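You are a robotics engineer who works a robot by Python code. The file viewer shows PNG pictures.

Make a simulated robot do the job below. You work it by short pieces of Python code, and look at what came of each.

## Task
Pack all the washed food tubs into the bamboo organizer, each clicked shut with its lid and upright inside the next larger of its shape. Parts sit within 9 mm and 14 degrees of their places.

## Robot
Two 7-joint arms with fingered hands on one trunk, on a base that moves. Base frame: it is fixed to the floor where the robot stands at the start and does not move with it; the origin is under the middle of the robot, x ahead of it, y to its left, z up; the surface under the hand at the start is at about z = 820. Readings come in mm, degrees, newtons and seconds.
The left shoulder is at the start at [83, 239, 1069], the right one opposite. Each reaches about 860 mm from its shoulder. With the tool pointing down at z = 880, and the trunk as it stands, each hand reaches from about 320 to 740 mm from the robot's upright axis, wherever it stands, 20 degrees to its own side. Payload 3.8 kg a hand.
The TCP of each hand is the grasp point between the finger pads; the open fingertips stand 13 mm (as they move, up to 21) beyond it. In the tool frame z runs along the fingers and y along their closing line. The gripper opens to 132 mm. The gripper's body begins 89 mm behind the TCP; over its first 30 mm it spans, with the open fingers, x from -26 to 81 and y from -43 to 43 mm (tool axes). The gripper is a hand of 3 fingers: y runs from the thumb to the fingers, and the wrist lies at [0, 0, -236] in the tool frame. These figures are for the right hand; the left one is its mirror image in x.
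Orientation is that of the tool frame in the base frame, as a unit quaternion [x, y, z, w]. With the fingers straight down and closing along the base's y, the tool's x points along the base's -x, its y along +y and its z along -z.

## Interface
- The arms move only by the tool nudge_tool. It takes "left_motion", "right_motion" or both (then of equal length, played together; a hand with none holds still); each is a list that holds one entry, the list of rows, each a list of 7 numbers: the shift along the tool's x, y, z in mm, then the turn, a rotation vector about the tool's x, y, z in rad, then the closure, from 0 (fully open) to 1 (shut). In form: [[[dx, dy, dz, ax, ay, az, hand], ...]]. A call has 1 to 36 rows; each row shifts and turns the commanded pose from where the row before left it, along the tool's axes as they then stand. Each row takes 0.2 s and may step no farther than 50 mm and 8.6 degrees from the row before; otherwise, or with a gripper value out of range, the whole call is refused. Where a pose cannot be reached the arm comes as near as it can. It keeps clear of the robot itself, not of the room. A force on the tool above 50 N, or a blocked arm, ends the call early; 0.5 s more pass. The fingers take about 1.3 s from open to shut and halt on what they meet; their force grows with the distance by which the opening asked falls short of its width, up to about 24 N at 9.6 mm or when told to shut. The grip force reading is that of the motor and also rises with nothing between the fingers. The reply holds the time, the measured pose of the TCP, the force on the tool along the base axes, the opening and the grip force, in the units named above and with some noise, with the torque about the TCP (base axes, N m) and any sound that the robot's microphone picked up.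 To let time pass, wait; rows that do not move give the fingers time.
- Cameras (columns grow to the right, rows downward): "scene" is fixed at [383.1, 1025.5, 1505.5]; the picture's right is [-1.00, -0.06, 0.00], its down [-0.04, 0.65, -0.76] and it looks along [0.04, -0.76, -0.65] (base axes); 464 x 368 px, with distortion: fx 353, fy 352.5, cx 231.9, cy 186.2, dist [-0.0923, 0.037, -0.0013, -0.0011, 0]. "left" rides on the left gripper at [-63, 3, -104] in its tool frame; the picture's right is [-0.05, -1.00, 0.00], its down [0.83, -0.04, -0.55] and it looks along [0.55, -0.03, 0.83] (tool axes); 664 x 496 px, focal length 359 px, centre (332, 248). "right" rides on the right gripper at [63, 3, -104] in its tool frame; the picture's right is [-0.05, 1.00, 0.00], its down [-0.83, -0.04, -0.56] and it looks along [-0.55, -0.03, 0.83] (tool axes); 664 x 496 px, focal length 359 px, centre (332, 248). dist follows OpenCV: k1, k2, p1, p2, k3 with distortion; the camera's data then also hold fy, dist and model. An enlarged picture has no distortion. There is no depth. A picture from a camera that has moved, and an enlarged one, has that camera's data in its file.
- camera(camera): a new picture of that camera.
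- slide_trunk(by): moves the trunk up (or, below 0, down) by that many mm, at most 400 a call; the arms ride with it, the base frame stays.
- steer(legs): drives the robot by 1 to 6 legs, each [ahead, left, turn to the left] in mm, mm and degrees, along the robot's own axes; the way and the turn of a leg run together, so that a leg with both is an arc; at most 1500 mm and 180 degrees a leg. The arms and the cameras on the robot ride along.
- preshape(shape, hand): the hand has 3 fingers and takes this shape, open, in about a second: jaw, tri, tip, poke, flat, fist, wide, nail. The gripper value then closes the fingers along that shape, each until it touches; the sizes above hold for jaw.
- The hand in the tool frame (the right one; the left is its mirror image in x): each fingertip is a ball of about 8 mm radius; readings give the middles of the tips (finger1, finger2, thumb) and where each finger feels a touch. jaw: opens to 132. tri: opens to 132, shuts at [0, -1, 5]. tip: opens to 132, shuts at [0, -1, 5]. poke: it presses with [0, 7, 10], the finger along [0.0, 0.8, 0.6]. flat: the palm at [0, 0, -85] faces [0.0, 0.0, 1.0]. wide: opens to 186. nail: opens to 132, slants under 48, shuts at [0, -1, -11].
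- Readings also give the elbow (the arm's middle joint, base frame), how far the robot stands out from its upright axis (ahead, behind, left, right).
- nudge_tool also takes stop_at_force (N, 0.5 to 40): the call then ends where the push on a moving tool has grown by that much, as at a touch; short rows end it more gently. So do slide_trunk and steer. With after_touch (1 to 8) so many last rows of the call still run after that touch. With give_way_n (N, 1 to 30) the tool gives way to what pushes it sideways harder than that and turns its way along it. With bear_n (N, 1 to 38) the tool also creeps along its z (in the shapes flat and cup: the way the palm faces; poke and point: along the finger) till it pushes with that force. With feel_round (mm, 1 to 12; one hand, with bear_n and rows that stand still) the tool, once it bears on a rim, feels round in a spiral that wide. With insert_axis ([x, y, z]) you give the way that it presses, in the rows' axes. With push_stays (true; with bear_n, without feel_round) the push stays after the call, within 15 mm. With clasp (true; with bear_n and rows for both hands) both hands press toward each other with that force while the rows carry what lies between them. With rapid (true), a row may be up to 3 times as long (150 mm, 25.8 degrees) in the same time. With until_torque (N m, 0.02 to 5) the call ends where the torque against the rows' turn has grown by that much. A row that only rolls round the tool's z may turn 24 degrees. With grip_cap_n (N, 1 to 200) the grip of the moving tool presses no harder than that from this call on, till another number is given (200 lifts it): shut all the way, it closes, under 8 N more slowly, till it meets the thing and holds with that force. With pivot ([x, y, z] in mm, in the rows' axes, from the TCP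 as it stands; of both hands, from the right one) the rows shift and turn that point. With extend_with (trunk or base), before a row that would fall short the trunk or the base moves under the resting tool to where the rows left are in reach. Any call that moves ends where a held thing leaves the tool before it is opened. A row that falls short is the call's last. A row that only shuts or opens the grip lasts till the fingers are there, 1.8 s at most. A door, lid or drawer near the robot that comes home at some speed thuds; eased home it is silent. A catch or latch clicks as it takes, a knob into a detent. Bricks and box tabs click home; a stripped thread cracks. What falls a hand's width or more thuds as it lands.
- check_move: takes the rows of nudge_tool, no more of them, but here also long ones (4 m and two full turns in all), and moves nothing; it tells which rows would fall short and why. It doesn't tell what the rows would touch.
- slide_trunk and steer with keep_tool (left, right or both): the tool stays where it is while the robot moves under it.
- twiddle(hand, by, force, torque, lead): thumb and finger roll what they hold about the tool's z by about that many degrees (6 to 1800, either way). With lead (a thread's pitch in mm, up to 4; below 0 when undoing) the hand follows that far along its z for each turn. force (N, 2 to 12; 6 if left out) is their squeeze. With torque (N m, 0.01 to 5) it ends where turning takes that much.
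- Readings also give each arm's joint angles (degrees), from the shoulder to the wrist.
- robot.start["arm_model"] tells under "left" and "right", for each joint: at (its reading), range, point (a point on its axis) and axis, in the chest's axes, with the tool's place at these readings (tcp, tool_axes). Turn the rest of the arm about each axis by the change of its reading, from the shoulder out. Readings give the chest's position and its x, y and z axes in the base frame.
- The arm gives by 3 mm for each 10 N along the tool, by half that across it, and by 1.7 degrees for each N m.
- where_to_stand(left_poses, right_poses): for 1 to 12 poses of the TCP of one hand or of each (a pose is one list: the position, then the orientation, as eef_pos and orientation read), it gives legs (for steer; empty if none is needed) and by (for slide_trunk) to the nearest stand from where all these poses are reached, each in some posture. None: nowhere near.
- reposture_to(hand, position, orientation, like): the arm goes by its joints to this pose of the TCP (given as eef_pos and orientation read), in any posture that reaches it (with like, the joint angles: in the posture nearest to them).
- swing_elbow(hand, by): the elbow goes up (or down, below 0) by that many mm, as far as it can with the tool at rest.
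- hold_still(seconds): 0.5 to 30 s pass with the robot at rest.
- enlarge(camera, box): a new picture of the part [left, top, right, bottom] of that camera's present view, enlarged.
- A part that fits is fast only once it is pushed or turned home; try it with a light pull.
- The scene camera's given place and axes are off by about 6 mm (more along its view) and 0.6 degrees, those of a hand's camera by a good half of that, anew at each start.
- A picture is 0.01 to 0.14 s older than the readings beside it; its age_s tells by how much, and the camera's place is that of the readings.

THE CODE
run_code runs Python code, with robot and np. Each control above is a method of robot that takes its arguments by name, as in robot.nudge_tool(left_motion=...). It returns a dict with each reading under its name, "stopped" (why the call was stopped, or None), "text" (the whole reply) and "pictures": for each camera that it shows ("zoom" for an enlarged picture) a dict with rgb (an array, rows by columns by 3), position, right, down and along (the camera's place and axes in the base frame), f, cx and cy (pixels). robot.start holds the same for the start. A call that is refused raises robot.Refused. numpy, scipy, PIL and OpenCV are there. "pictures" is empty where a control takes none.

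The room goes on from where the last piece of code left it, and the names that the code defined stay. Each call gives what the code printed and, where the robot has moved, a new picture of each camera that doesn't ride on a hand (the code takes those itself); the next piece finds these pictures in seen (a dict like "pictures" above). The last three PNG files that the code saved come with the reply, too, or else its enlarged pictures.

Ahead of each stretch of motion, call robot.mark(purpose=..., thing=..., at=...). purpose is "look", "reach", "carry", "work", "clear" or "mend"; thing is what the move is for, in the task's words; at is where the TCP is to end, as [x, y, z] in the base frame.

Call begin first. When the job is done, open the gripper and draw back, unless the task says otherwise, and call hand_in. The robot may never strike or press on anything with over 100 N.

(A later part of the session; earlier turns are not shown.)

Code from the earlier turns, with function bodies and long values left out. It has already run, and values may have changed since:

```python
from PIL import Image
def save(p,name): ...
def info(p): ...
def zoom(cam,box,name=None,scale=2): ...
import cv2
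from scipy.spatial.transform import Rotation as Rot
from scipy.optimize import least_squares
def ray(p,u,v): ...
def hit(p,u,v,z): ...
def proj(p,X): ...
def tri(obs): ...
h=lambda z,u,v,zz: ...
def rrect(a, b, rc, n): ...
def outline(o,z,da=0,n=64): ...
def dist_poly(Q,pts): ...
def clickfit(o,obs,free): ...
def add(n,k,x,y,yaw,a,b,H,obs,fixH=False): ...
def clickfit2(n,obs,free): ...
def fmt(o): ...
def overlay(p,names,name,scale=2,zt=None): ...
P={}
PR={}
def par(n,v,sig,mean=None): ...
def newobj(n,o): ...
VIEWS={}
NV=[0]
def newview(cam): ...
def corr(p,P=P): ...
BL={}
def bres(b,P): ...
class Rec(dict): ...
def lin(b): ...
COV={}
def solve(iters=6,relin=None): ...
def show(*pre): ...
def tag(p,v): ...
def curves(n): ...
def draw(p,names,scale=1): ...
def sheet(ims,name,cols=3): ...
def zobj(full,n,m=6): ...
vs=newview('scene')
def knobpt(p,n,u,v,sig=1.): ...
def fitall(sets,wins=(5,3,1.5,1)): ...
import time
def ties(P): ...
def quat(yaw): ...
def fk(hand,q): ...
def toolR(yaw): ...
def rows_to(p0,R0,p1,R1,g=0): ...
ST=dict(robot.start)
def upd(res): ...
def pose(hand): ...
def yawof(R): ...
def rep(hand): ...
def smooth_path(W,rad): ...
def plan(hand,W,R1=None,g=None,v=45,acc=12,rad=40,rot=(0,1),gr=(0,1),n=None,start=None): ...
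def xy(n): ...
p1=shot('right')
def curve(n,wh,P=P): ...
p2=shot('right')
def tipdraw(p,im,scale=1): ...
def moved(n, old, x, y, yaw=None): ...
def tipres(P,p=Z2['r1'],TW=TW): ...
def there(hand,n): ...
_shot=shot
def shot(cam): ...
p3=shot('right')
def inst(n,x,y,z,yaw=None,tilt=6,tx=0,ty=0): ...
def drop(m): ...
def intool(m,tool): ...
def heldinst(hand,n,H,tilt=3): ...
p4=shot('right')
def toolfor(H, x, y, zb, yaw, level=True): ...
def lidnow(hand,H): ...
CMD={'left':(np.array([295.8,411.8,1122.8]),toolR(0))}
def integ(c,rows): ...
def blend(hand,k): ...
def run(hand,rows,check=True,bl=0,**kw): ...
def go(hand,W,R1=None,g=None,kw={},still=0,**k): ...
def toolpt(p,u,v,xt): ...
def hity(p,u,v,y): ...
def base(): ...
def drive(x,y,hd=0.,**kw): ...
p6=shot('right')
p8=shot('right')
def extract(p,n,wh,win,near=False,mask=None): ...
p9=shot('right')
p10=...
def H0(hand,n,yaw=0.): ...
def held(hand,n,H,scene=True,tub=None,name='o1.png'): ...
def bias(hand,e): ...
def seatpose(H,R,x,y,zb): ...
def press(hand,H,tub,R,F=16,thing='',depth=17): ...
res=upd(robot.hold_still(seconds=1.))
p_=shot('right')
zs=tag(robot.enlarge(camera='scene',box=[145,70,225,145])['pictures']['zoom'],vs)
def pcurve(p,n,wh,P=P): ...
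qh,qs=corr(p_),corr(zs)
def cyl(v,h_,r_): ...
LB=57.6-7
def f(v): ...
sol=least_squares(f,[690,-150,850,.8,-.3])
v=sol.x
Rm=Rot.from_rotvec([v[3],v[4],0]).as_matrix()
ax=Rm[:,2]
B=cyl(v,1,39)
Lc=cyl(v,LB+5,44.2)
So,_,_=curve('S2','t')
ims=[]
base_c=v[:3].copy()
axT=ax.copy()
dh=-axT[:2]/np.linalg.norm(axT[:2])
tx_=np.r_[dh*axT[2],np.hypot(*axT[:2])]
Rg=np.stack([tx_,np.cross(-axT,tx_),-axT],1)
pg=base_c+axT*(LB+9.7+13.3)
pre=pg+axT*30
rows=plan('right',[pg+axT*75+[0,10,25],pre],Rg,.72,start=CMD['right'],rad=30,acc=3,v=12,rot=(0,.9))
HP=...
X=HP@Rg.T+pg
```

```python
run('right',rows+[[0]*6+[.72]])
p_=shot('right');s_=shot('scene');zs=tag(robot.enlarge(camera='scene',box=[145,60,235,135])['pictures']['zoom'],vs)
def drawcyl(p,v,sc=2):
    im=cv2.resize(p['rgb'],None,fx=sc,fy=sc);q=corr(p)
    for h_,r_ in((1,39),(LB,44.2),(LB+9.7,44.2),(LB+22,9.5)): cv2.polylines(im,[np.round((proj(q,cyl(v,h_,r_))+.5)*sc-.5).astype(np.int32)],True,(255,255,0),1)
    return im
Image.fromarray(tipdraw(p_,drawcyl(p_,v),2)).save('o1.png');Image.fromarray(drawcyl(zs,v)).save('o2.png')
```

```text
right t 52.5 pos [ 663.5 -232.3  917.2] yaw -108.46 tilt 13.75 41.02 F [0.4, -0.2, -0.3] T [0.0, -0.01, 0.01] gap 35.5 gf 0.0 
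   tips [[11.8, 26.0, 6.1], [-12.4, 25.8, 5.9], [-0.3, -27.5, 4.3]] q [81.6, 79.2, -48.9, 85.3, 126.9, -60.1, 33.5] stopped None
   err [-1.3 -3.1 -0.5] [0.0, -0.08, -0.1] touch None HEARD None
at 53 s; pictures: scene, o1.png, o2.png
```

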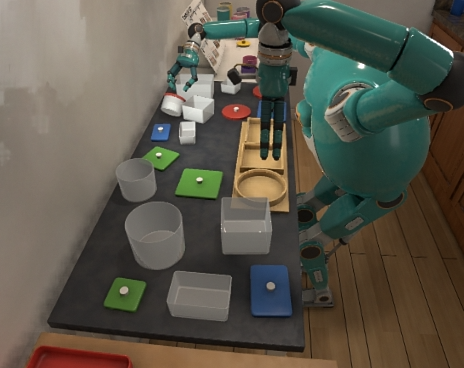

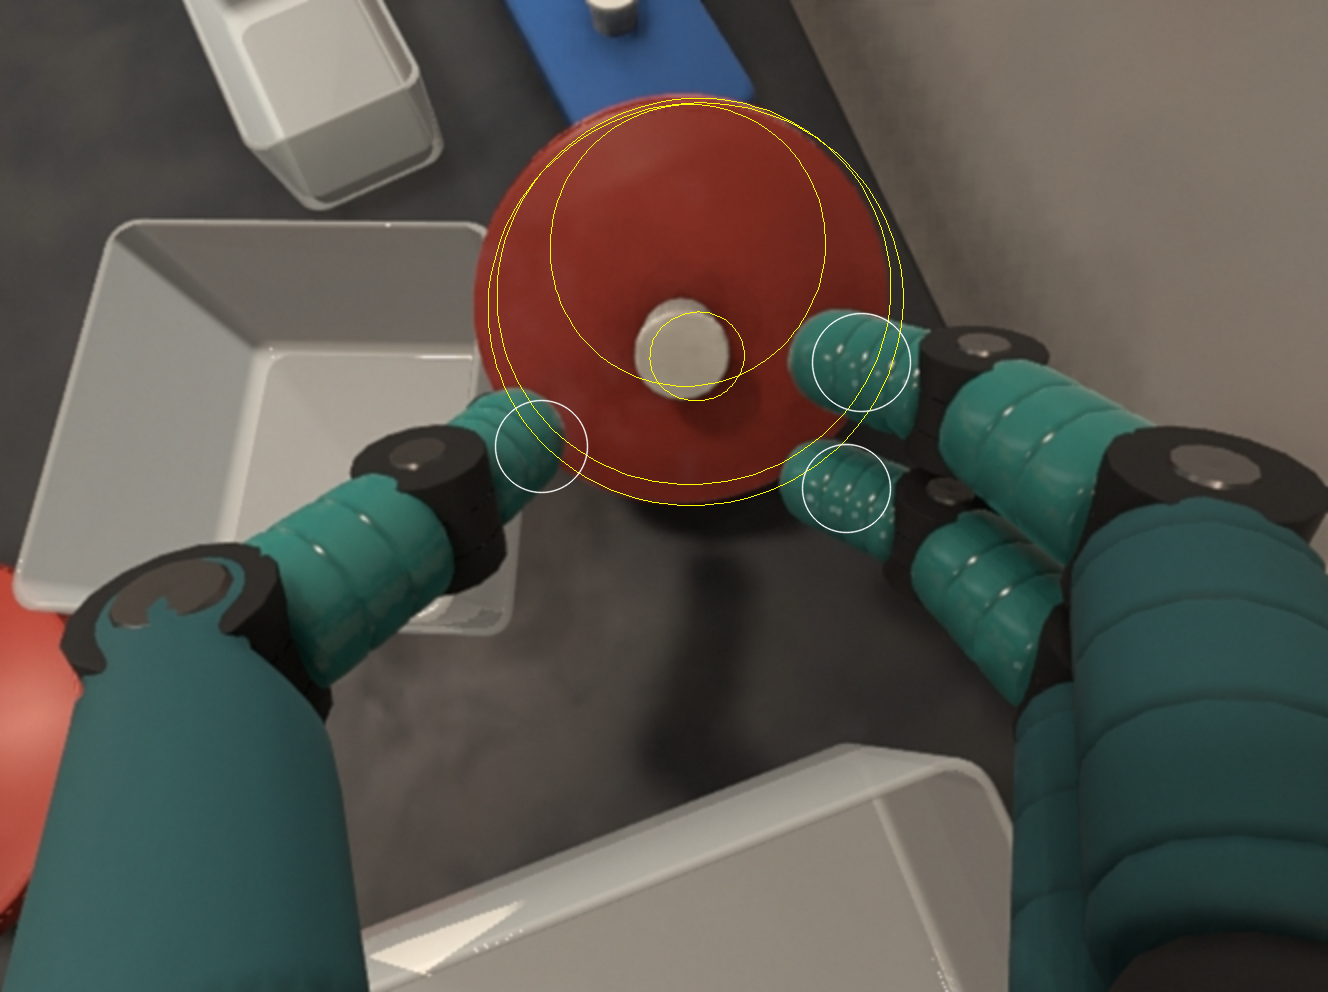

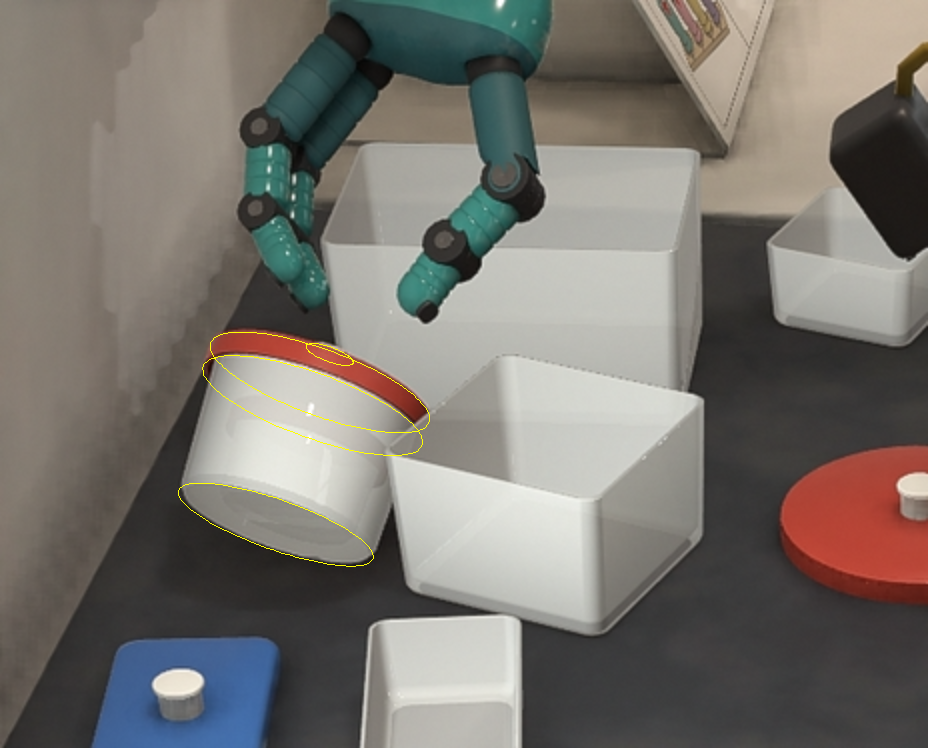

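```python
for p in (p1,p2,p4,p6,p8,p9,p10,p_):
    p0,R=p['tool'];q=corr(p);print(R.T@(np.array(p['position'])-p0),R.T@(q['position']-p0),(R.T@np.array(p['right'])*1000),(R.T@np.array(p['along'])*1000),p['age_s'])
show('right');print(p_['tool'][0],pose('right')[0])
```

```text
[  64.     4.2 -102.8] [  59.3   -1.1 -104.3] [-51.9 998.6   2. ] [-554.3  -30.4  831.8] 0.036
[  64.2    4.9 -103.1] [  59.3   -0.1 -104.3] [-52.7 998.7   2.3] [-553.8  -31.2  832. ] 0.034
[  61.8    5.1 -103.3] [  56.9   -0.1 -104.4] [-50.8 998.7  -0.7] [-553.8  -27.6  832.2] 0.043
[  63.5    5.1 -104.4] [  58.6   -0.1 -105.5] [-51.5 998.7   0.2] [-552.8  -28.6  832.9] 0.047
[  65.1    5.8 -104. ] [  59.9    0.6 -105. ] [-53.1 998.6  -0.3] [-553.7  -29.3  832.1] 0.038
[  62.9    4.5 -102.5] [  58.    -0.9 -103.3] [-50.5 998.7  -1.7] [-553.   -26.6  832.7] 0.053
[  63.7    5.2 -104.1] [  58.9   -0.1 -105.2] [-53.4 998.6  -0.5] [-556.3  -29.3  830.5] 0.032
[  64.     1.8 -101.7] [  59.1   -3.4 -102.9] [-52.3 998.7   2.7] [-553.3  -31.2  832.4] 0.04
right t0=-4.95±0.4 r0=0.21±0.1 t1=4.88±0.6 r1=0.24±0.1 t2=1.92±0.6 r2=-0.22±0.1
[ 663.5 -232.3  917.2] [ 663.5 -232.3  917.2]
at 53 s; pictures: none, as the robot has not moved
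```

```python
def viewfit(p,names):
    # translation of this view that best explains unmoved objects
    q=dict(p);q['id']=-1;keys=[];v_=p['v'];old=[P[f'{v_}.t{i}'] for i in range(3)]
    for win in(5,2.5,1.5):
        bs=[]
        for n in names:
            for wh in curves(n):
                extract(q,n,wh,win);b=BL.pop((-1,n,wh),None)
                if b:bs.append(b)
        def f(t):
            for i in range(3):P[f'{v_}.t{i}']=t[i]
            return np.concatenate([bres(b,P) for b in bs])
        so=least_squares(f,[P[f'{v_}.t{i}'] for i in range(3)],loss='cauchy',f_scale=.3);f(so.x)
    p0,R=p['tool'];c=corr(p)['position']
    for i in range(3):P[f'{v_}.t{i}']=old[i]
    print(p['v'],'view shift (cam axes)',so.x,'camera in tool reading frame',R.T@(c-p0),'n',sum(len(b['idx']) for b in bs))
viewfit(p1,['r3','S1','B3']);viewfit(p2,['r3','S1','B3']);viewfit(p3,['r3','b1','B1','S2','r2']);viewfit(p4,['r2','B1','b1']);viewfit(p8,['B3','b1','S2']);viewfit(p9,['r2','s2','b1','s3']);viewfit(p_,['S2','B3','B1','b1'])
```

```text
v3 view shift (cam axes) [-0.1  0.  -0.4] camera in tool reading frame [  59.3   -1.1 -104.2] n 180
v4 view shift (cam axes) [ 0.   0.1 -0.3] camera in tool reading frame [  59.4   -0.3 -104.5] n 75
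v6 view shift (cam axes) [ 0.5 -0.4  0.3] camera in tool reading frame [  60.5   -0.5 -103.9] n 248
v7 view shift (cam axes) [ 0.3 -1.1 -0.3] camera in tool reading frame [  58.     0.3 -104. ] n 186
v11 view shift (cam axes) [-0.7 -0.   1.5] camera in tool reading frame [  59.5   -0.2 -103.9] n 110
v12 view shift (cam axes) [-0.1 -0.4  1.1] camera in tool reading frame [  57.8   -0.9 -102.4] n 229
v19 view shift (cam axes) [2.7 0.9 0.9] camera in tool reading frame [  57.7   -0.8 -102.6] n 124
at 53 s; pictures: none, as the robot has not moved
```

```python
q=corr(p2);p0,R=p2['tool'];CT={'right':R.T@(q['position']-p0)}
BL.pop(('tips','right',''));PR['ZT']=(823,2)
for key in list(BL):
    if key[1] in('R2@0',) and VIEWS[BL[key]['p']['v']]=='right': print(key)
ZV={n:zobj(p_,n,15) for n in['S2','B3','B1','b1']}
for i,x in enumerate([2.7,.9,.9]):P[f"{p_['v']}.t{i}"]=x
for n,z in ZV.items():
    for wh in curves(n): extract(z,n,wh,1.5)
for p,names in((p3,['r3','b1','B1','S2']),(p4,['r2','B1','b1']),(p8,['B3','b1','S2']),(p9,['s2','b1','s3'])):
    for n in names:
        for wh in curves(n): extract(p,n,wh,2)
solve(10);solve(10,relin=lambda k:True)
show('right','scene','ZT','S2','R3',*[p['v'] for p in(p1,p2,p3,p4,p8,p9,p_)])
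def truetool(p):
    q=corr(p);p0,R=p['tool'];return q['position']-R@CT[VIEWS[p['v']]]
for p in (p1,p2,p3,p4,p6,p8,p9,p10,p_): print(p['v'],'reading - camera based',p['tool'][0]-truetool(p))
```

```text
right t0=-3.57±0.6 r0=0.18±0.0 t1=4.25±0.4 r1=0.24±0.1 t2=1.74±1.5 r2=-0.24±0.0
scene t0=-4.74±1.2 r0=-0.33±0.0 t1=-1.40±1.4 r1=0.04±0.0 t2=-3.35±1.4 r2=0.30±0.0
ZT =823.29±1.4
S2 x=583.39±0.7 y=-176.73±0.5 a=46.94±0.1 yaw=-22.14±0.2 H=60.79±0.2
R3 x=704.14±0.8 y=267.06±0.7 a=52.94±0.1 H=80.46±0.2
v3 t0=-0.05±0.2 r0=-0.04±0.1 t1=0.12±0.2 r1=0.00±0.0 t2=-0.61±0.2 r2=0.03±0.0
v4 t0=0.26±0.2 r0=-0.02±0.1 t1=0.20±0.2 r1=0.03±0.1 t2=-0.26±0.2 r2=-0.00±0.0
v6 t0=0.25±0.2 r0=0.03±0.0 t1=-0.07±0.2 r1=0.03±0.0 t2=0.03±0.2 r2=0.02±0.0
v7 t0=0.06±0.2 r0=0.04±0.0 t1=-0.39±0.2 r1=0.02±0.0 t2=-0.40±0.2 r2=-0.05±0.0
v11 t0=-0.26±0.2 r0=-0.07±0.1 t1=0.27±0.2 r1=-0.05±0.0 t2=0.49±0.2 r2=-0.03±0.0
v12 t0=-0.37±0.2 r0=0.04±0.0 t1=0.04±0.2 r1=-0.03±0.0 t2=0.40±0.2 r2=0.01±0.0
v19 t0=0.14±0.3 r0=-0.03±0.1 t1=-0.09±0.3 r1=0.02±0.1 t2=0.51±0.2 r2=-0.02±0.1
v3 reading - camera based [ 0.6 -0.5  0. ]
v4 reading - camera based [ 0.5 -1.5 -0. ]
v6 reading - camera based [ 1.6 -0.7  0.1]
v7 reading - camera based [-1.3 -1.5  0. ]
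v9 reading - camera based [-0.2 -1.5 -1. ]
v11 reading - camera based [ 1.  -1.9 -0.3]
v12 reading - camera based [-1.  -0.5  1.2]
v14 reading - camera based [ 0.1 -1.5 -0.7]
v19 reading - camera based [ 1.1 -2.2  1.3]
at 53 s; pictures: 226_zoom.png, 227_zoom.png, 228_zoom.png
```

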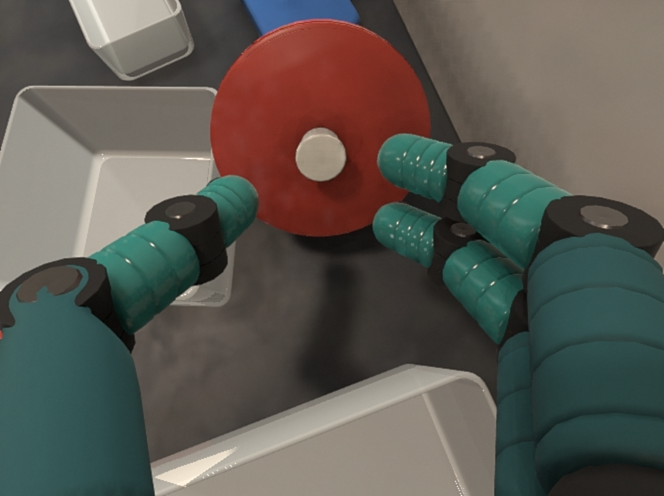

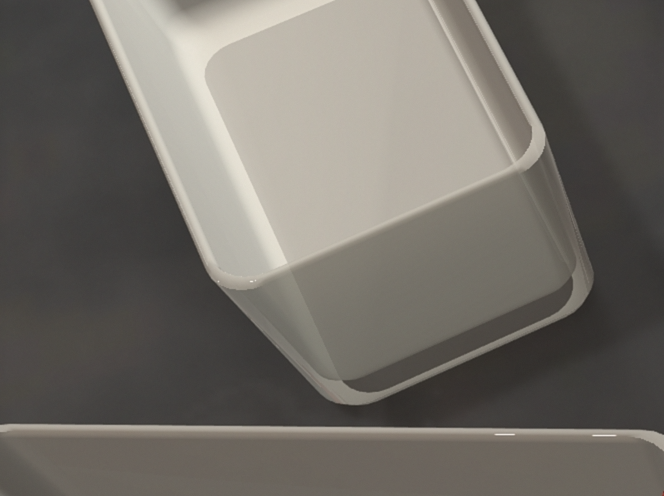

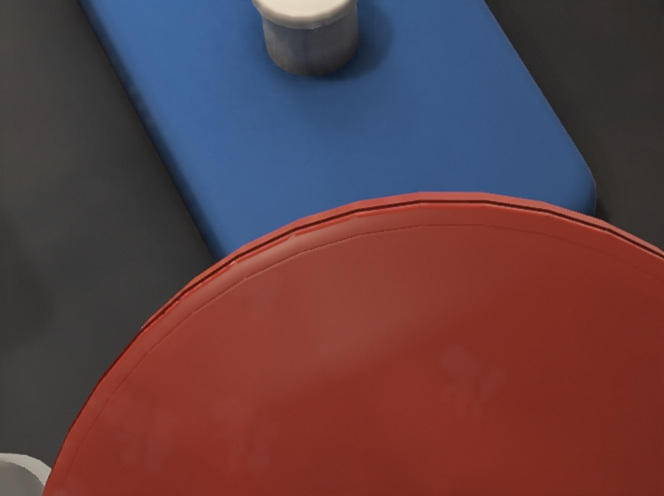

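```python
def shot(cam):
    time.sleep(.3);p=_shot(cam)
    if cam in CT: p['reading']=p['tool'];p['tool']=(truetool(p),p['tool'][1])
    return p
c=base_c+axT*(LB+18);m=inst('r2',c[0]-.8,c[1]+1.5,c[2]-18,tilt=10,tx=np.degrees(v[3]),ty=np.degrees(v[4]))
zh=zobj(p_,m,15)
fitall([{m:zh}],(3,1.5,1))
for wn in(1.5,1):
    for wh in curves(m): extract(zs,m,wh,wn) if wh!='k' else None
    solve()
show(m)
axT=Rot.from_rotvec(np.radians([P[m+'.tx'],P[m+'.ty'],0])).as_matrix()[:,2];c=np.array([P[m+'.x'],P[m+'.y'],P[m+'.z']+18]);base_c=c-axT*(LB+18)
pg=c+axT*(9.7+13.2-18);pt=truetool(p_);print('axis',axT*100,'grasp',pg,'in tool',Rg.T@(pg-pt))
CMD['right']=(pt+.5*(CMD['right'][0]-pose('right')[0]),CMD['right'][1])
go('right',[pg+axT*14,pg+axT*.5],Rg,.76,acc=4,v=8,rad=6)
p_b=shot('right');print('true - target in tool',Rg.T@(p_b['tool'][0]-pg))
z=zobj(p_b,m,10);Image.fromarray(draw(z,[m],2)).save('o1.png')
```

```text
r2@11 x=672.00±0.7 y=-203.29±0.5 z=877.81±1.4 tx=46.42±0.4 ty=-15.64±0.5
axis [-24.1 -71.5  65.6] grasp [ 670.8 -206.8  899. ] in tool [ 3.6  0.7 29.8]
right t 53.8 pos [ 671.1 -208.   898.2] yaw -108.28 tilt 13.62 41.11 F [0.1, -0.4, -0.6] T [0.01, 0.01, -0.02] gap 31.6 gf 0.1 
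   tips [[12.0, 24.2, 5.7], [-12.3, 24.2, 6.8], [1.0, -25.8, 4.4]] q [82.0, 75.9, -50.1, 85.1, 124.1, -57.8, 35.2] stopped None
   err [ 0.4 -0.8 -1.2] [0.08, -0.09, 0.08] touch None HEARD None
true - target in tool [-1.3 -1.2 -1.3]
at 54 s; pictures: scene, o1.png
```

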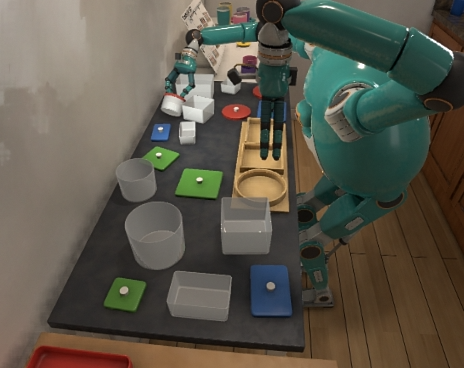

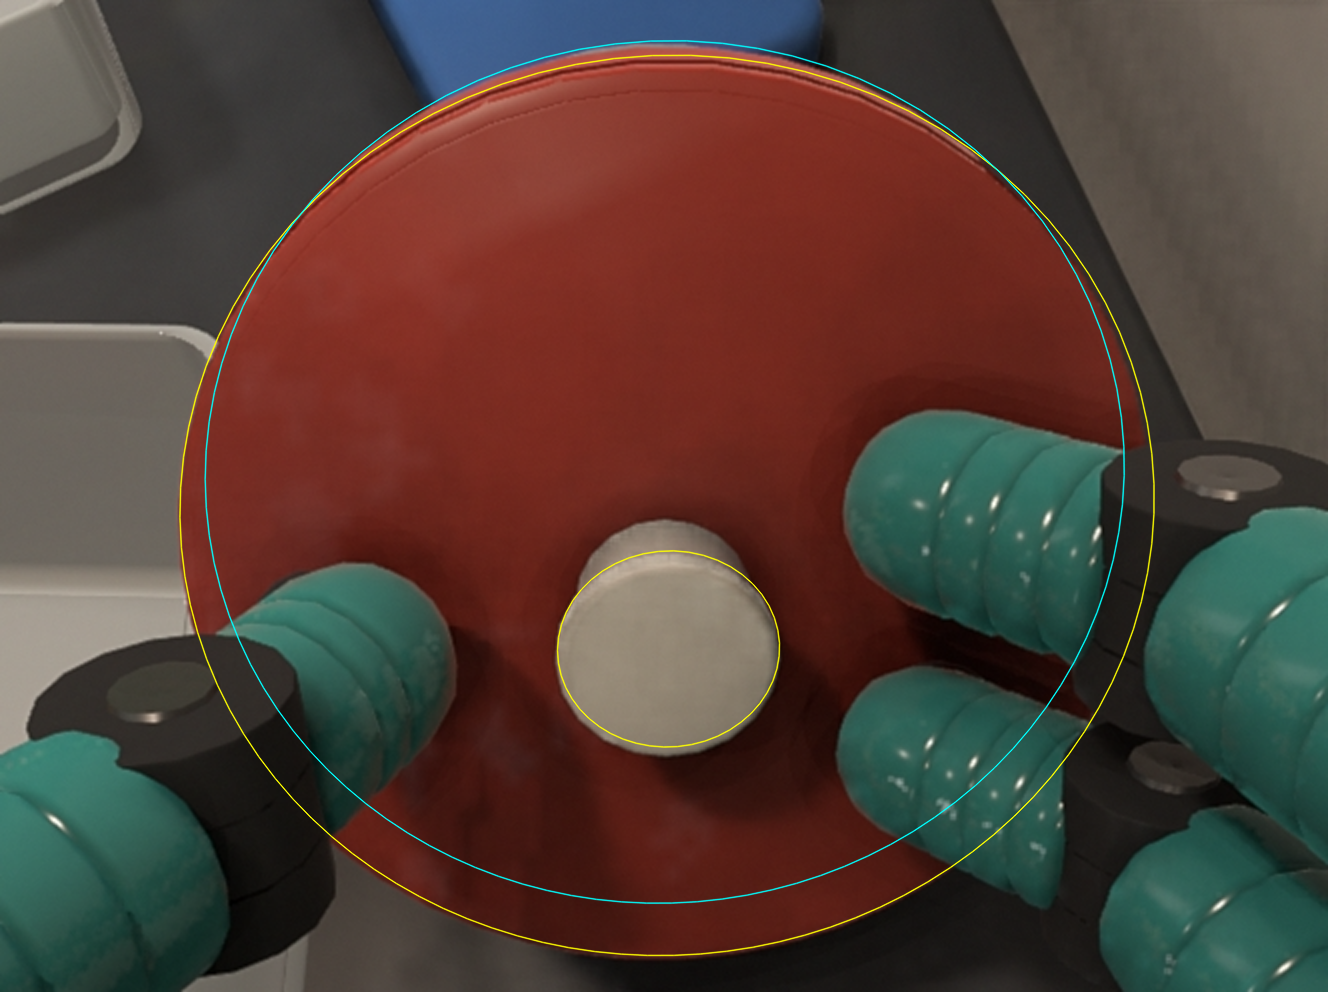

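```python
drop(m)
run('right',[[0,0,.8,0,0,0,.76],[0,0,0,0,0,0,1.]],grip_cap_n=20)
pA,RA=CMD['right'];dh=-axT[:2]/np.linalg.norm(axT[:2]);th=np.arccos(axT[2])
piv=base_c+np.r_[-dh*np.cos(th),-np.sin(th)]*35.5+axT*3.5;print('pivot',piv)
k_=np.cross(axT,[0,0,1]);k_/=np.linalg.norm(k_);N=11;u=(1-np.cos(np.pi*np.arange(1,N+1)/N))/2
rows=[];p,R=pA,RA
for ui in u:
    Q=Rot.from_rotvec(k_*th*ui).as_matrix();pn=piv+Q@(pA-piv)+np.array([.926,-.377,0])*5*min(1,ui*2)+[0,0,ui*(P['ZT']+3.5+.5-piv[2])];Rn=Q@RA
    rows.append([float(x) for x in list(R.T@(pn-p))+list(Rot.from_matrix(R.T@Rn).as_rotvec())+[1.]]);p,R=pn,Rn
print('end',p)
run('right',rows)
H=held('right','r2',H0('right','r2'));print(lidnow('right',H))
```

```text
right t 55.3 pos [ 671.2 -208.5  898.9] yaw -108.35 tilt 13.76 41.08 F [0.5, -0.2, 1.9] T [0.0, -0.02, -0.02] gap 10.0 gf 20.1 
   tips [[12.4, 8.6, 4.3], [-12.1, 10.6, 4.9], [0.0, -13.2, 3.3]] q [82.1, 75.7, -50.1, 85.0, 124.0, -57.8, 35.2] stopped None
   err [ 0.3 -1.9  0.1] [0.05, -0.24, 0.02] touch [[7.0, 6.6, 6.2], [-7.4, 7.8, 6.7], [0.2, -7.4, 4.2]] HEARD None
pivot [ 680.2 -178.8  826.3]
end [ 696.2 -147.1  897. ]
right t 57.8 pos [ 696.4 -147.7  901. ] yaw -108.55 tilt -0.09 -0.07 F [1.8, 2.0, 6.7] T [-0.09, 0.01, 0.0] gap 7.7 gf 20.2 
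   tips [[11.8, 4.5, 2.3], [-11.7, 6.7, 2.9], [0.1, -6.0, 1.2]] q [116.4, 46.1, -75.2, 60.9, 95.0, -93.6, 59.1] stopped None
   err [ 0.2 -0.6  4. ] [-0.14, -0.09, -0.1] touch [[7.7, 5.0, 10.0], [-7.3, 5.7, 10.8], [-0.5, -8.6, 9.0]] HEARD None
r2@12 x=695.52±0.4 y=-146.96±0.4 z=871.28±1.0 tx=0.50±0.3 ty=0.25±0.3
in tool [ 0.4  1.  11.1] lid tilt [ 0.2 -0.5]
(array([ 697.4, -147.5,  871.9]), np.float64(0.001098419402200454), array([ 0.2, -0.5]))
at 58 s; pictures: scene, o1.png
```

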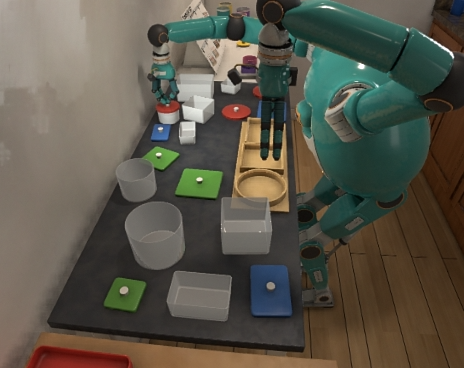

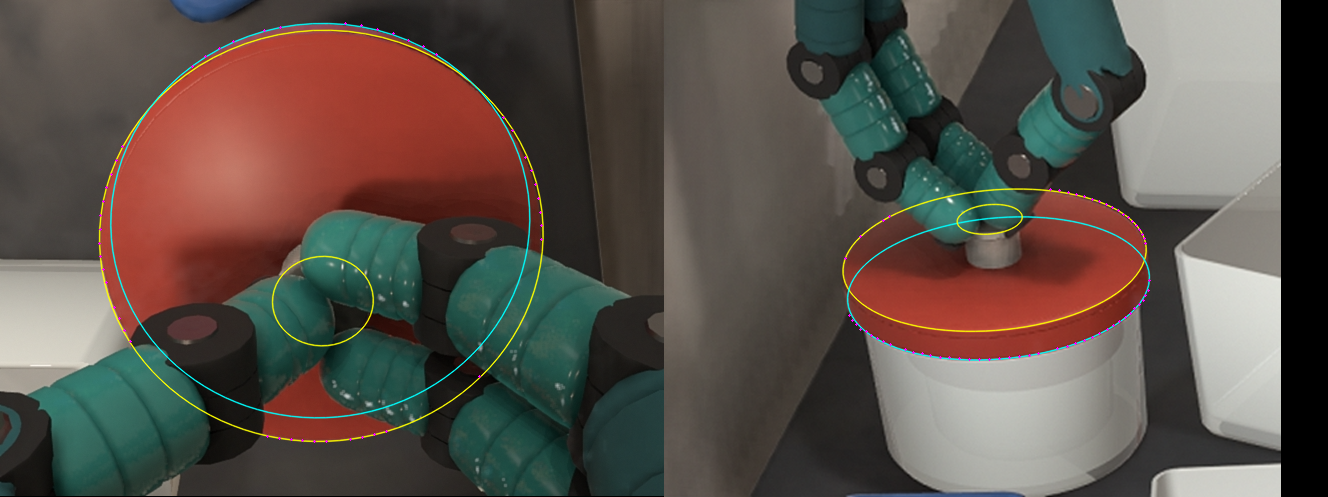

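```python
def lidz(hand,n,H,quiet=False):
    p=shot(hand);m=heldinst(hand,n,H,tilt=2);zh=zobj(p,m,20)
    fitall([{m:zh}],(3,1.5,1));Hn=intool(m,p['tool'])
    print('t',ST['clock'],'lid',np.round([P[m+'.x'],P[m+'.y'],P[m+'.z']],2).tolist(),'tilt %.1f %.1f'%(P[m+'.tx'],P[m+'.ty']),'in tool',np.round(Hn[0],2).tolist(),'tips',ST[hand+'_fingertips'],'gf',ST[hand+'_grip_force']);im=draw(zh,[m]);drop(m);return Hn,im
c,_,_=lidnow('right',H);Rk=CMD['right'][1]
robot.mark(purpose='mend',thing='second round tub',at=[696,-147,895])
go('right',[[696,-147,902]],None,.78,n=3,gr=(0,.1),still=2)
p_b=shot('right');m=inst('r2',696,-147,872.6,tilt=0);zh=zobj(p_b,m,15);s_=shot('scene');zs=zobj(s_,m,10)
fitall([{m:zh},{m:zs}],(3,1.5,1));show(m,'ZT','R2');kx,ky,kz=P[m+'.x'],P[m+'.y'],P[m+'.z'];drop(m)
CMD['right']=(p_b['tool'][0]+.5*(CMD['right'][0]-p_b['reading'][0]),Rk)
go('right',[[kx,ky,kz+9.7+13-3]],None,v=2,acc=2,kw=dict(stop_at_force=3))
run('right',[[0,0,0,0,0,0,1.]],grip_cap_n=10)
H,im1=lidz('right','r2',H0('right','r2'))
```

```text
right t 58.9 pos [ 695.6 -149.3  901.8] yaw -108.39 tilt -0.13 0.19 F [0.5, 0.8, -0.2] T [-0.03, -0.02, 0.02] gap 29.7 gf 0.1 
   tips [[12.0, 22.8, 3.9], [-12.4, 22.8, 5.5], [-0.1, -24.9, 4.2]] q [116.4, 46.3, -75.0, 61.0, 95.1, -93.8, 59.0] stopped None
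   err [-0.4 -2.3 -0.2] [0.11, -0.05, 0.06] touch None HEARD None
r2@13 x=697.91±0.4 y=-148.48±0.4 z=869.38±0.9
ZT =819.49±0.7
R2 x=701.89±0.3 y=-190.31±0.4 a=41.07±0.1 H=57.55±0.2
right t 60.8 pos [ 696.5 -149.6  895.8] yaw -108.39 tilt -0.13 0.19 F [-0.2, 0.0, 0.2] T [0.01, 0.01, 0.01] gap 28.4 gf 0.1 
   tips [[12.0, 22.8, 3.9], [-11.9, 22.5, 4.8], [-0.1, -24.9, 4.2]] q [115.7, 46.3, -75.0, 61.1, 94.7, -93.2, 59.0] stopped stopped in row 6 (right hand): the force on the tool changed by as much as was asked; the commanded pose now lies on the row's line, as far along as the tool got
   err [-1.2 -1.4  0. ] [0.11, -0.05, 0.06] touch None HEARD None
right t 61.7 pos [ 696.7 -149.8  896.1] yaw -108.39 tilt -0.13 0.19 F [0.4, 0.3, -0.3] T [-0.02, -0.01, 0.02] gap 11.3 gf 6.2 
   tips [[11.0, 14.4, 5.5], [-11.6, 13.3, 5.5], [0.4, -16.3, 3.9]] q [115.7, 46.3, -74.9, 61.0, 94.7, -93.3, 59.0] stopped None
   err [-1.  -1.6  0.3] [0.11, -0.05, 0.06] touch [[7.3, 8.5, 5.6], [-8.4, 9.5, 9.9], [0.3, -8.5, 4.7]] HEARD None
t 61.7 lid [696.45, -147.34, 874.27] tilt -0.1 -0.1 in tool [4.62, -0.58, -0.37] tips [[11.0, 14.4, 5.5], [-11.6, 13.3, 5.5], [0.4, -16.3, 3.9]] gf 6.2
at 62 s; pictures: scene, 247_zoom.png, 249_zoom.png, 255_zoom.png
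```

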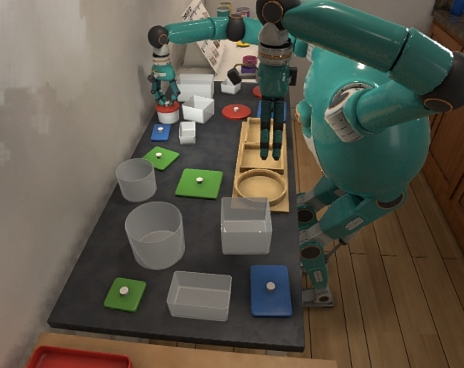

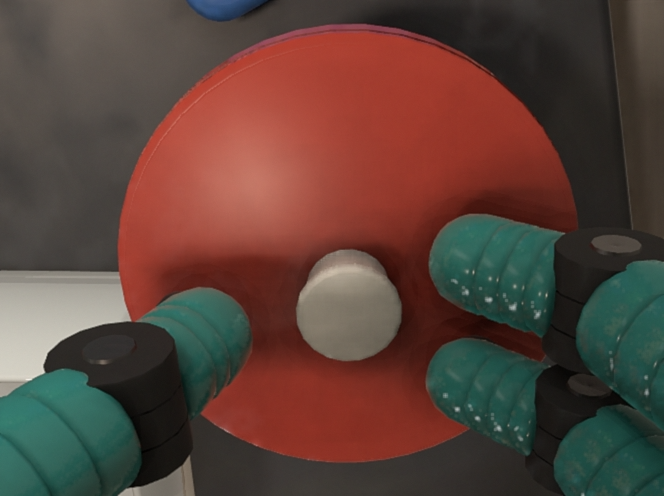

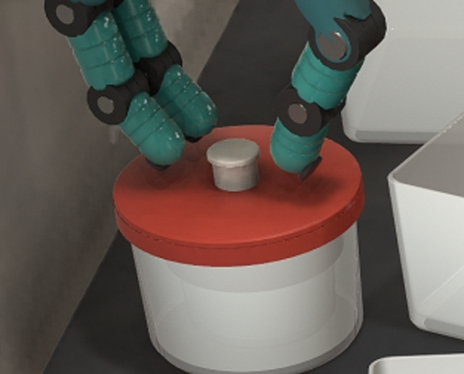

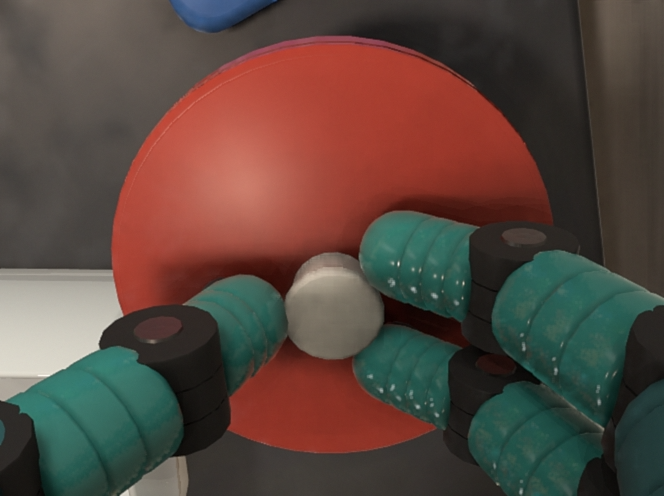

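```python
PR['ZT']=(823.,.2)
for _ in range(3): solve(6,relin=lambda k:True);show('ZT','right')
show('scene','left','kH','kR','lidHc','lidHr','re','marg','step')
for p in (p1,p2,p3,p4,p6,p8,p9,p10,p_): print(p['v'],'reading - camera based',p['tool'][0]-truetool(p))
bad=sorted(((np.sqrt(np.mean(b['r']**2)),k) for k,b in BL.items()),key=lambda x:-x[0])[:12];print(bad)
```

```text
ZT =823.01±0.2
right t0=-3.47±0.3 r0=0.18±0.0 t1=4.19±0.3 r1=0.23±0.1 t2=2.04±0.3 r2=-0.24±0.0
ZT =823.01±0.2
right t0=-3.47±0.3 r0=0.18±0.0 t1=4.19±0.3 r1=0.23±0.1 t2=2.04±0.3 r2=-0.24±0.0
ZT =823.01±0.2
right t0=-3.47±0.3 r0=0.18±0.0 t1=4.19±0.3 r1=0.23±0.1 t2=2.04±0.3 r2=-0.24±0.0
scene t0=-4.86±1.1 r0=-0.33±0.0 t1=-1.13±0.5 r1=0.04±0.0 t2=-3.25±1.3 r2=0.30±0.0
left t0=0.71±1.4 r0=-0.34±0.2 t1=1.46±1.7 r1=0.01±0.2 t2=4.61±1.3 r2=0.00±0.2
kH =21.96±0.1
kR =9.40±0.0
lidHc =9.74±0.1
lidHr =10.04±0.2
re =1.79±0.3
marg =3.11±0.1
step =12.02±0.1
v3 reading - camera based [ 0.5 -0.6  0.3]
v4 reading - camera based [ 0.4 -1.6  0.3]
v6 reading - camera based [ 1.5 -0.8  0.4]
v7 reading - camera based [-1.4 -1.6  0.3]
v9 reading - camera based [-0.3 -1.5 -0.7]
v11 reading - camera based [ 0.8 -2.  -0. ]
v12 reading - camera based [-1.1 -0.6  1.5]
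v14 reading - camera based [-0.  -1.6 -0.4]
v19 reading - camera based [ 1.  -2.2  1.6]
[(np.float64(1.926534411711017), (37, 's3', 'k')), (np.float64(1.5336944099117567), (65, 'b1', 'b')), (np.float64(0.9634511872999927), (61, 'B1', 'b')), (np.float64(0.9311120330847579), (118, 'B1', 'b')), (np.float64(0.873528574360843), (65, 'r2', 'k')), (np.float64(0.8135386342347711), (87, 'b1', 't')), (np.float64(0.7470122702535864), (91, 'b1', 't')), (np.float64(0.712402912662665), (116, 'S2', 'b')), (np.float64(0.685766120944414), (87, 'S2', 't')), (np.float64(0.564685639461669), (61, 'S2', 'b')), (np.float64(0.5448742322090708), (91, 's3', 'b')), (np.float64(0.5328587075151402), (37, 's3', 't'))]
at 62 s; pictures: none, as the robot has not moved
```

```python
GBL=dict(BL);BL.clear()
def local(items,wins=(3,1.5,1),fixed=()):
    # items: (name, picture[, curves]); only the named things' poses and the views' small errors are free
    names={it[0] for it in items if it[0] not in fixed};views={it[1]['v'] for it in items if VIEWS[it[1]['v']]!='scene'}
    keys=[n+'.'+k for n in sorted(names) for k in('x','y','z','yaw','tx','ty') if n+'.'+k in P]+[f'{v_}.{k}{i}' for v_ in views for k in'tr' for i in range(3)]
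    mu=np.array([PR[k][0] for k in keys]);sg=np.array([PR[k][1] for k in keys])
    for win in wins:
        bs=[]
        for it in items:
            n,p=it[:2]
            if p is None: continue
            for wh in (it[2] if len(it)>2 else curves(n)):
                extract(p,n,wh,win);b=BL.get((p['id'],n,wh))
                if b:bs.append(b)
        if not bs: print('NO EDGES');return 0,9
        def f(x):
            for k,a in zip(keys,x):P[k]=float(a)
            r_=np.concatenate([bres(b,P) for b in bs]);c=.5
            return np.r_[np.sign(r_)*c*np.sqrt(np.log1p((r_/c)**2)),(x-mu)/sg]
        so=least_squares(f,[P[k] for k in keys],diff_step=None,max_nfev=15);f(so.x)
    C=np.linalg.inv(so.jac.T@so.jac);COV.update(zip(keys,np.sqrt(np.diag(C))))
    d=np.concatenate([bres(b,P)*b['sig']/b['sc'] for b in bs]);return len(d),float(np.median(np.abs(d)))
def held(hand,n,H,tub=None,scene=True,name='o1.png',tilt=3,wins=(3,1.5,1)):
    p=shot(hand);m=heldinst(hand,n,H,tilt);zh=zobj(p,m,20);s_=shot('scene');zs=zobj(s_,m,12)
    q=local([(m,zh)]+([(m,zs,'tb')] if scene else []),wins);p['tool']=(truetool(p),p['tool'][1]);Hn=intool(m,p['tool']);ex=[tub] if tub else []
    print('t',ST['clock'],q,end=' ');show(m);print('   in tool',np.round(Hn[0],2).tolist(),'tips',ST[hand+'_fingertips'],'gf',ST[hand+'_grip_force'],'true-cmd',p['tool'][0]-CMD[hand][0])
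    if name: sheet([draw(zh,[m]+ex,1),draw(zs,[m]+ex,1.33)],name)
    drop(m);LAST[hand]=p;return Hn
LAST={}
H=held('right','r2',H0('right','r2'),name='o1.png')
robot.mark(purpose='work',thing='second round tub',at=[697,-149,901])
go('right',[CMD['right'][0]+[0,0,6]],None,acc=2,v=3)
H=held('right','r2',H,name=None)
res=upd(robot.hold_still(seconds=1.5));print(res['right_contact_force'])
H=held('right','r2',H,name='o2.png')
```

```text
t 61.7 (121, 0.11757178199316783) r2@15 x=696.07±0.2 y=-147.77±0.3 z=874.33±0.2 tx=0.01±0.2 ty=-0.02±0.3
   in tool [2.27, 0.26, 3.31] tips [[11.0, 14.4, 5.5], [-11.6, 13.3, 5.5], [0.4, -16.3, 3.9]] gf 6.2 true-cmd [-2.6 -1.7 -0.1]
right t 62.8 pos [ 696.  -150.   899.1] yaw -108.39 tilt -0.13 0.19 F [0.7, -0.3, -0.9] T [0.0, 0.0, 0.0] gap 10.5 gf 9.8 
   tips [[12.4, 13.5, 5.0], [-12.9, 13.3, 4.2], [0.0, -13.3, 3.9]] q [116.0, 46.5, -74.7, 61.2, 94.9, -93.8, 59.0] stopped None
   err [-1.7 -1.8 -2.7] [0.11, -0.05, 0.06] touch [[7.6, 9.4, 5.2], [-6.8, 8.4, 4.1], [-0.2, -5.6, 5.4]] HEARD None
t 62.8 (112, 0.13946085285066726) r2@16 x=696.79±0.2 y=-147.99±0.3 z=879.35±0.2 tx=-0.15±0.3 ty=-3.21±0.3
   in tool [2.43, 2.34, 3.0] tips [[12.4, 13.5, 5.0], [-12.9, 13.3, 4.2], [0.0, -13.3, 3.9]] gf 9.8 true-cmd [-3.9 -1.4 -1.4]
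[-0.1, 0.3, -0.4]
t 64.3 (116, 0.14678458198058247) r2@17 x=696.80±0.2 y=-147.93±0.3 z=879.31±0.2 tx=-0.28±0.3 ty=-3.31±0.3
   in tool [2.39, 2.37, 3.05] tips [[12.4, 13.5, 5.0], [-12.9, 13.3, 4.2], [0.0, -13.3, 3.9]] gf 10.0 true-cmd [-3.9 -1.3 -1.4]
at 64 s; pictures: scene, o1.png, o2.png
```

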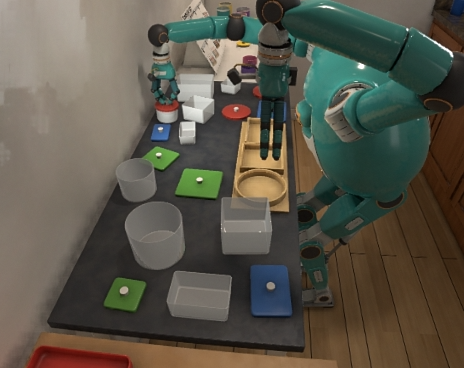

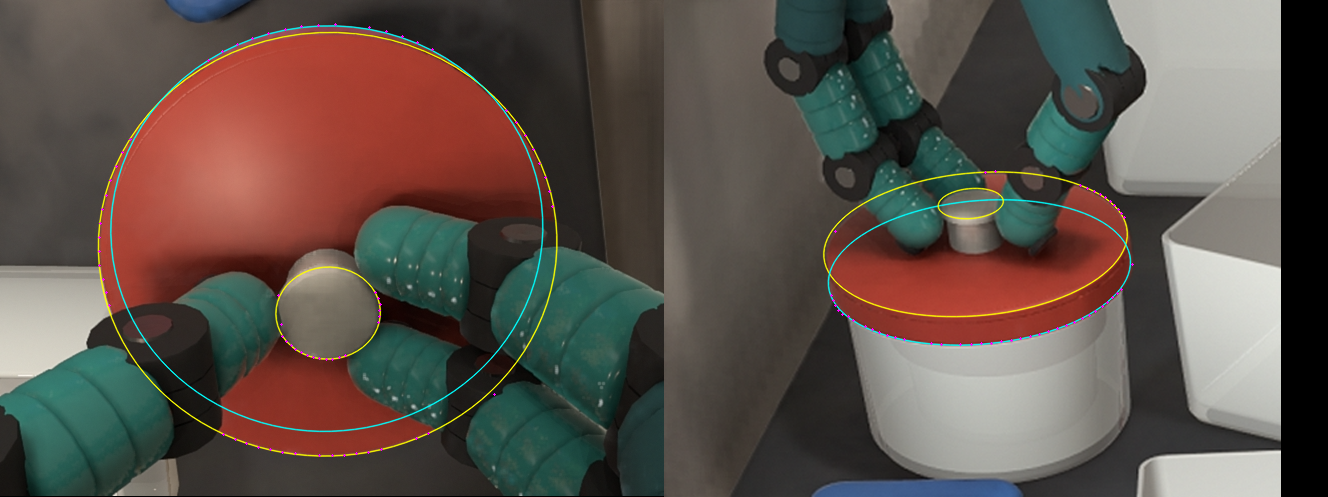

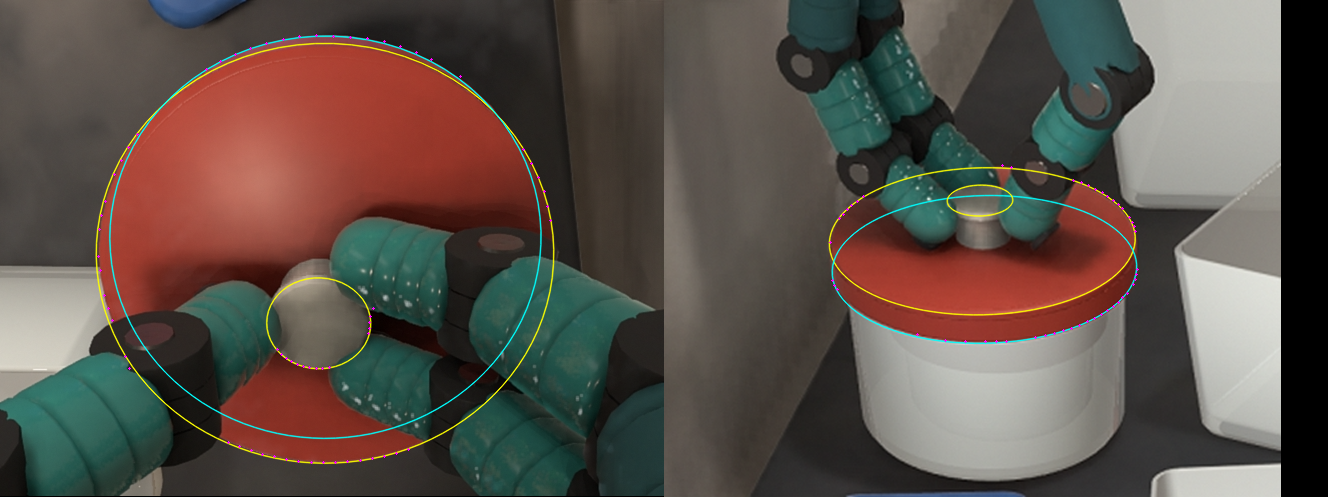

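```python
def sync(hand,k=.6):
    p=LAST[hand];c,R=CMD[hand];CMD[hand]=(c+k*(p['tool'][0]-c),R)
sync('right')
t=xy('R3')
robot.mark(purpose='carry',thing='second round tub',at=[t[0],t[1],900])
go('right',[[695,-149,950],[685,-140,992]],None,acc=5,v=20,rad=30)
H=held('right','r2',H)
```

```text
right t 66.2 pos [ 687.5 -140.9  990.5] yaw -108.39 tilt -0.13 0.19 F [1.0, -0.6, -0.4] T [0.01, 0.02, 0.0] gap 10.5 gf 9.8 
   tips [[12.4, 13.5, 5.0], [-12.9, 13.3, 4.2], [0.0, -13.3, 3.9]] q [123.7, 45.8, -71.3, 57.7, 96.6, -103.2, 59.0] stopped None
   err [ 2.5 -0.9 -1.5] [0.11, -0.05, 0.06] touch [[8.1, 10.0, 5.0], [-5.9, 8.9, 5.6], [-0.3, -6.1, 5.0]] HEARD None
t 66.2 (88, 0.10323866083338554) r2@18 x=689.78±0.3 y=-139.14±0.3 z=969.78±0.3 tx=0.06±0.3 ty=-5.72±0.5
   in tool [2.22, 2.48, 3.32] tips [[12.4, 13.5, 5.0], [-12.9, 13.3, 4.2], [0.0, -13.3, 3.9]] gf 9.8 true-cmd [ 1.7 -0.5 -0.9]
at 66 s; pictures: scene, o1.png
```

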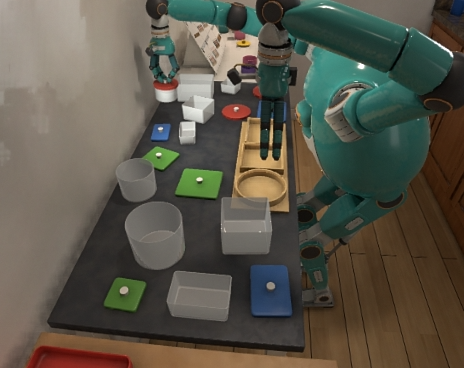

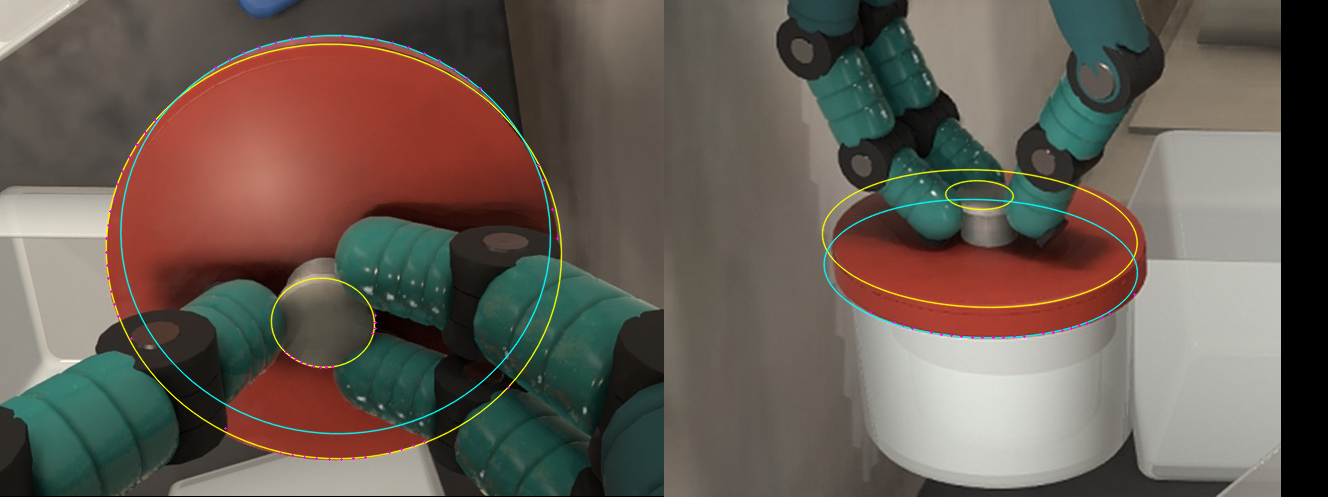

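```python
def newview(cam):
    v_=f'v{NV[0]}';NV[0]+=1;VIEWS[v_]=cam
    if cam!='scene':
        for i in range(3): par(f'{v_}.t{i}',0,.6);par(f'{v_}.r{i}',0,.06)
    return v_
def scenecheck(names,name='o2.png'):
    s_=shot('scene');ims=[]
    for n in names:
        z=zobj(s_,n,5);ds=[]
        for wh in curves(n):
            extract(z,n,wh,3);b=BL.pop((z['id'],n,wh),None)
            if b: ds+=list(np.abs(bres(b,P)*b['sig']/b['sc']))
        print(n,'scene edges',len(ds),'median off %.2f'%(np.median(ds) if ds else 99),end='; ');ims.append(draw(z,[n]))
    print()
    if name: sheet(ims,name)
scenecheck(['R3'],None)
drive(66,388)
H=held('right','r2',H,tub='R3');print(lidnow('right',H),xy('R3'))
```

```text
R3 scene edges 77 median off 0.08; 
base [ 62.6 381.3   0.1] stopped None heard None L [ 356.4  795.4 1122.6] R [697.2 244.1 989.3] chest [104.5, 380.8, 1074.1]
t 70.2 (128, 0.10764124999360677) r2@19 x=696.74±0.3 y=244.12±0.5 z=969.98±0.4 tx=-1.12±0.2 ty=-4.54±0.3
   in tool [2.04, 2.56, 3.94] tips [[12.4, 13.5, 5.0], [-11.7, 11.9, 4.7], [0.0, -13.3, 3.9]] gf 10.3 true-cmd [-1.  -2.   1.1]
(array([701.7, 244.9, 967.4]), np.float64(0.04457711177736579), array([-4.5,  1.1])) [704.3 267.2]
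at 70 s; pictures: scene, o1.png
```

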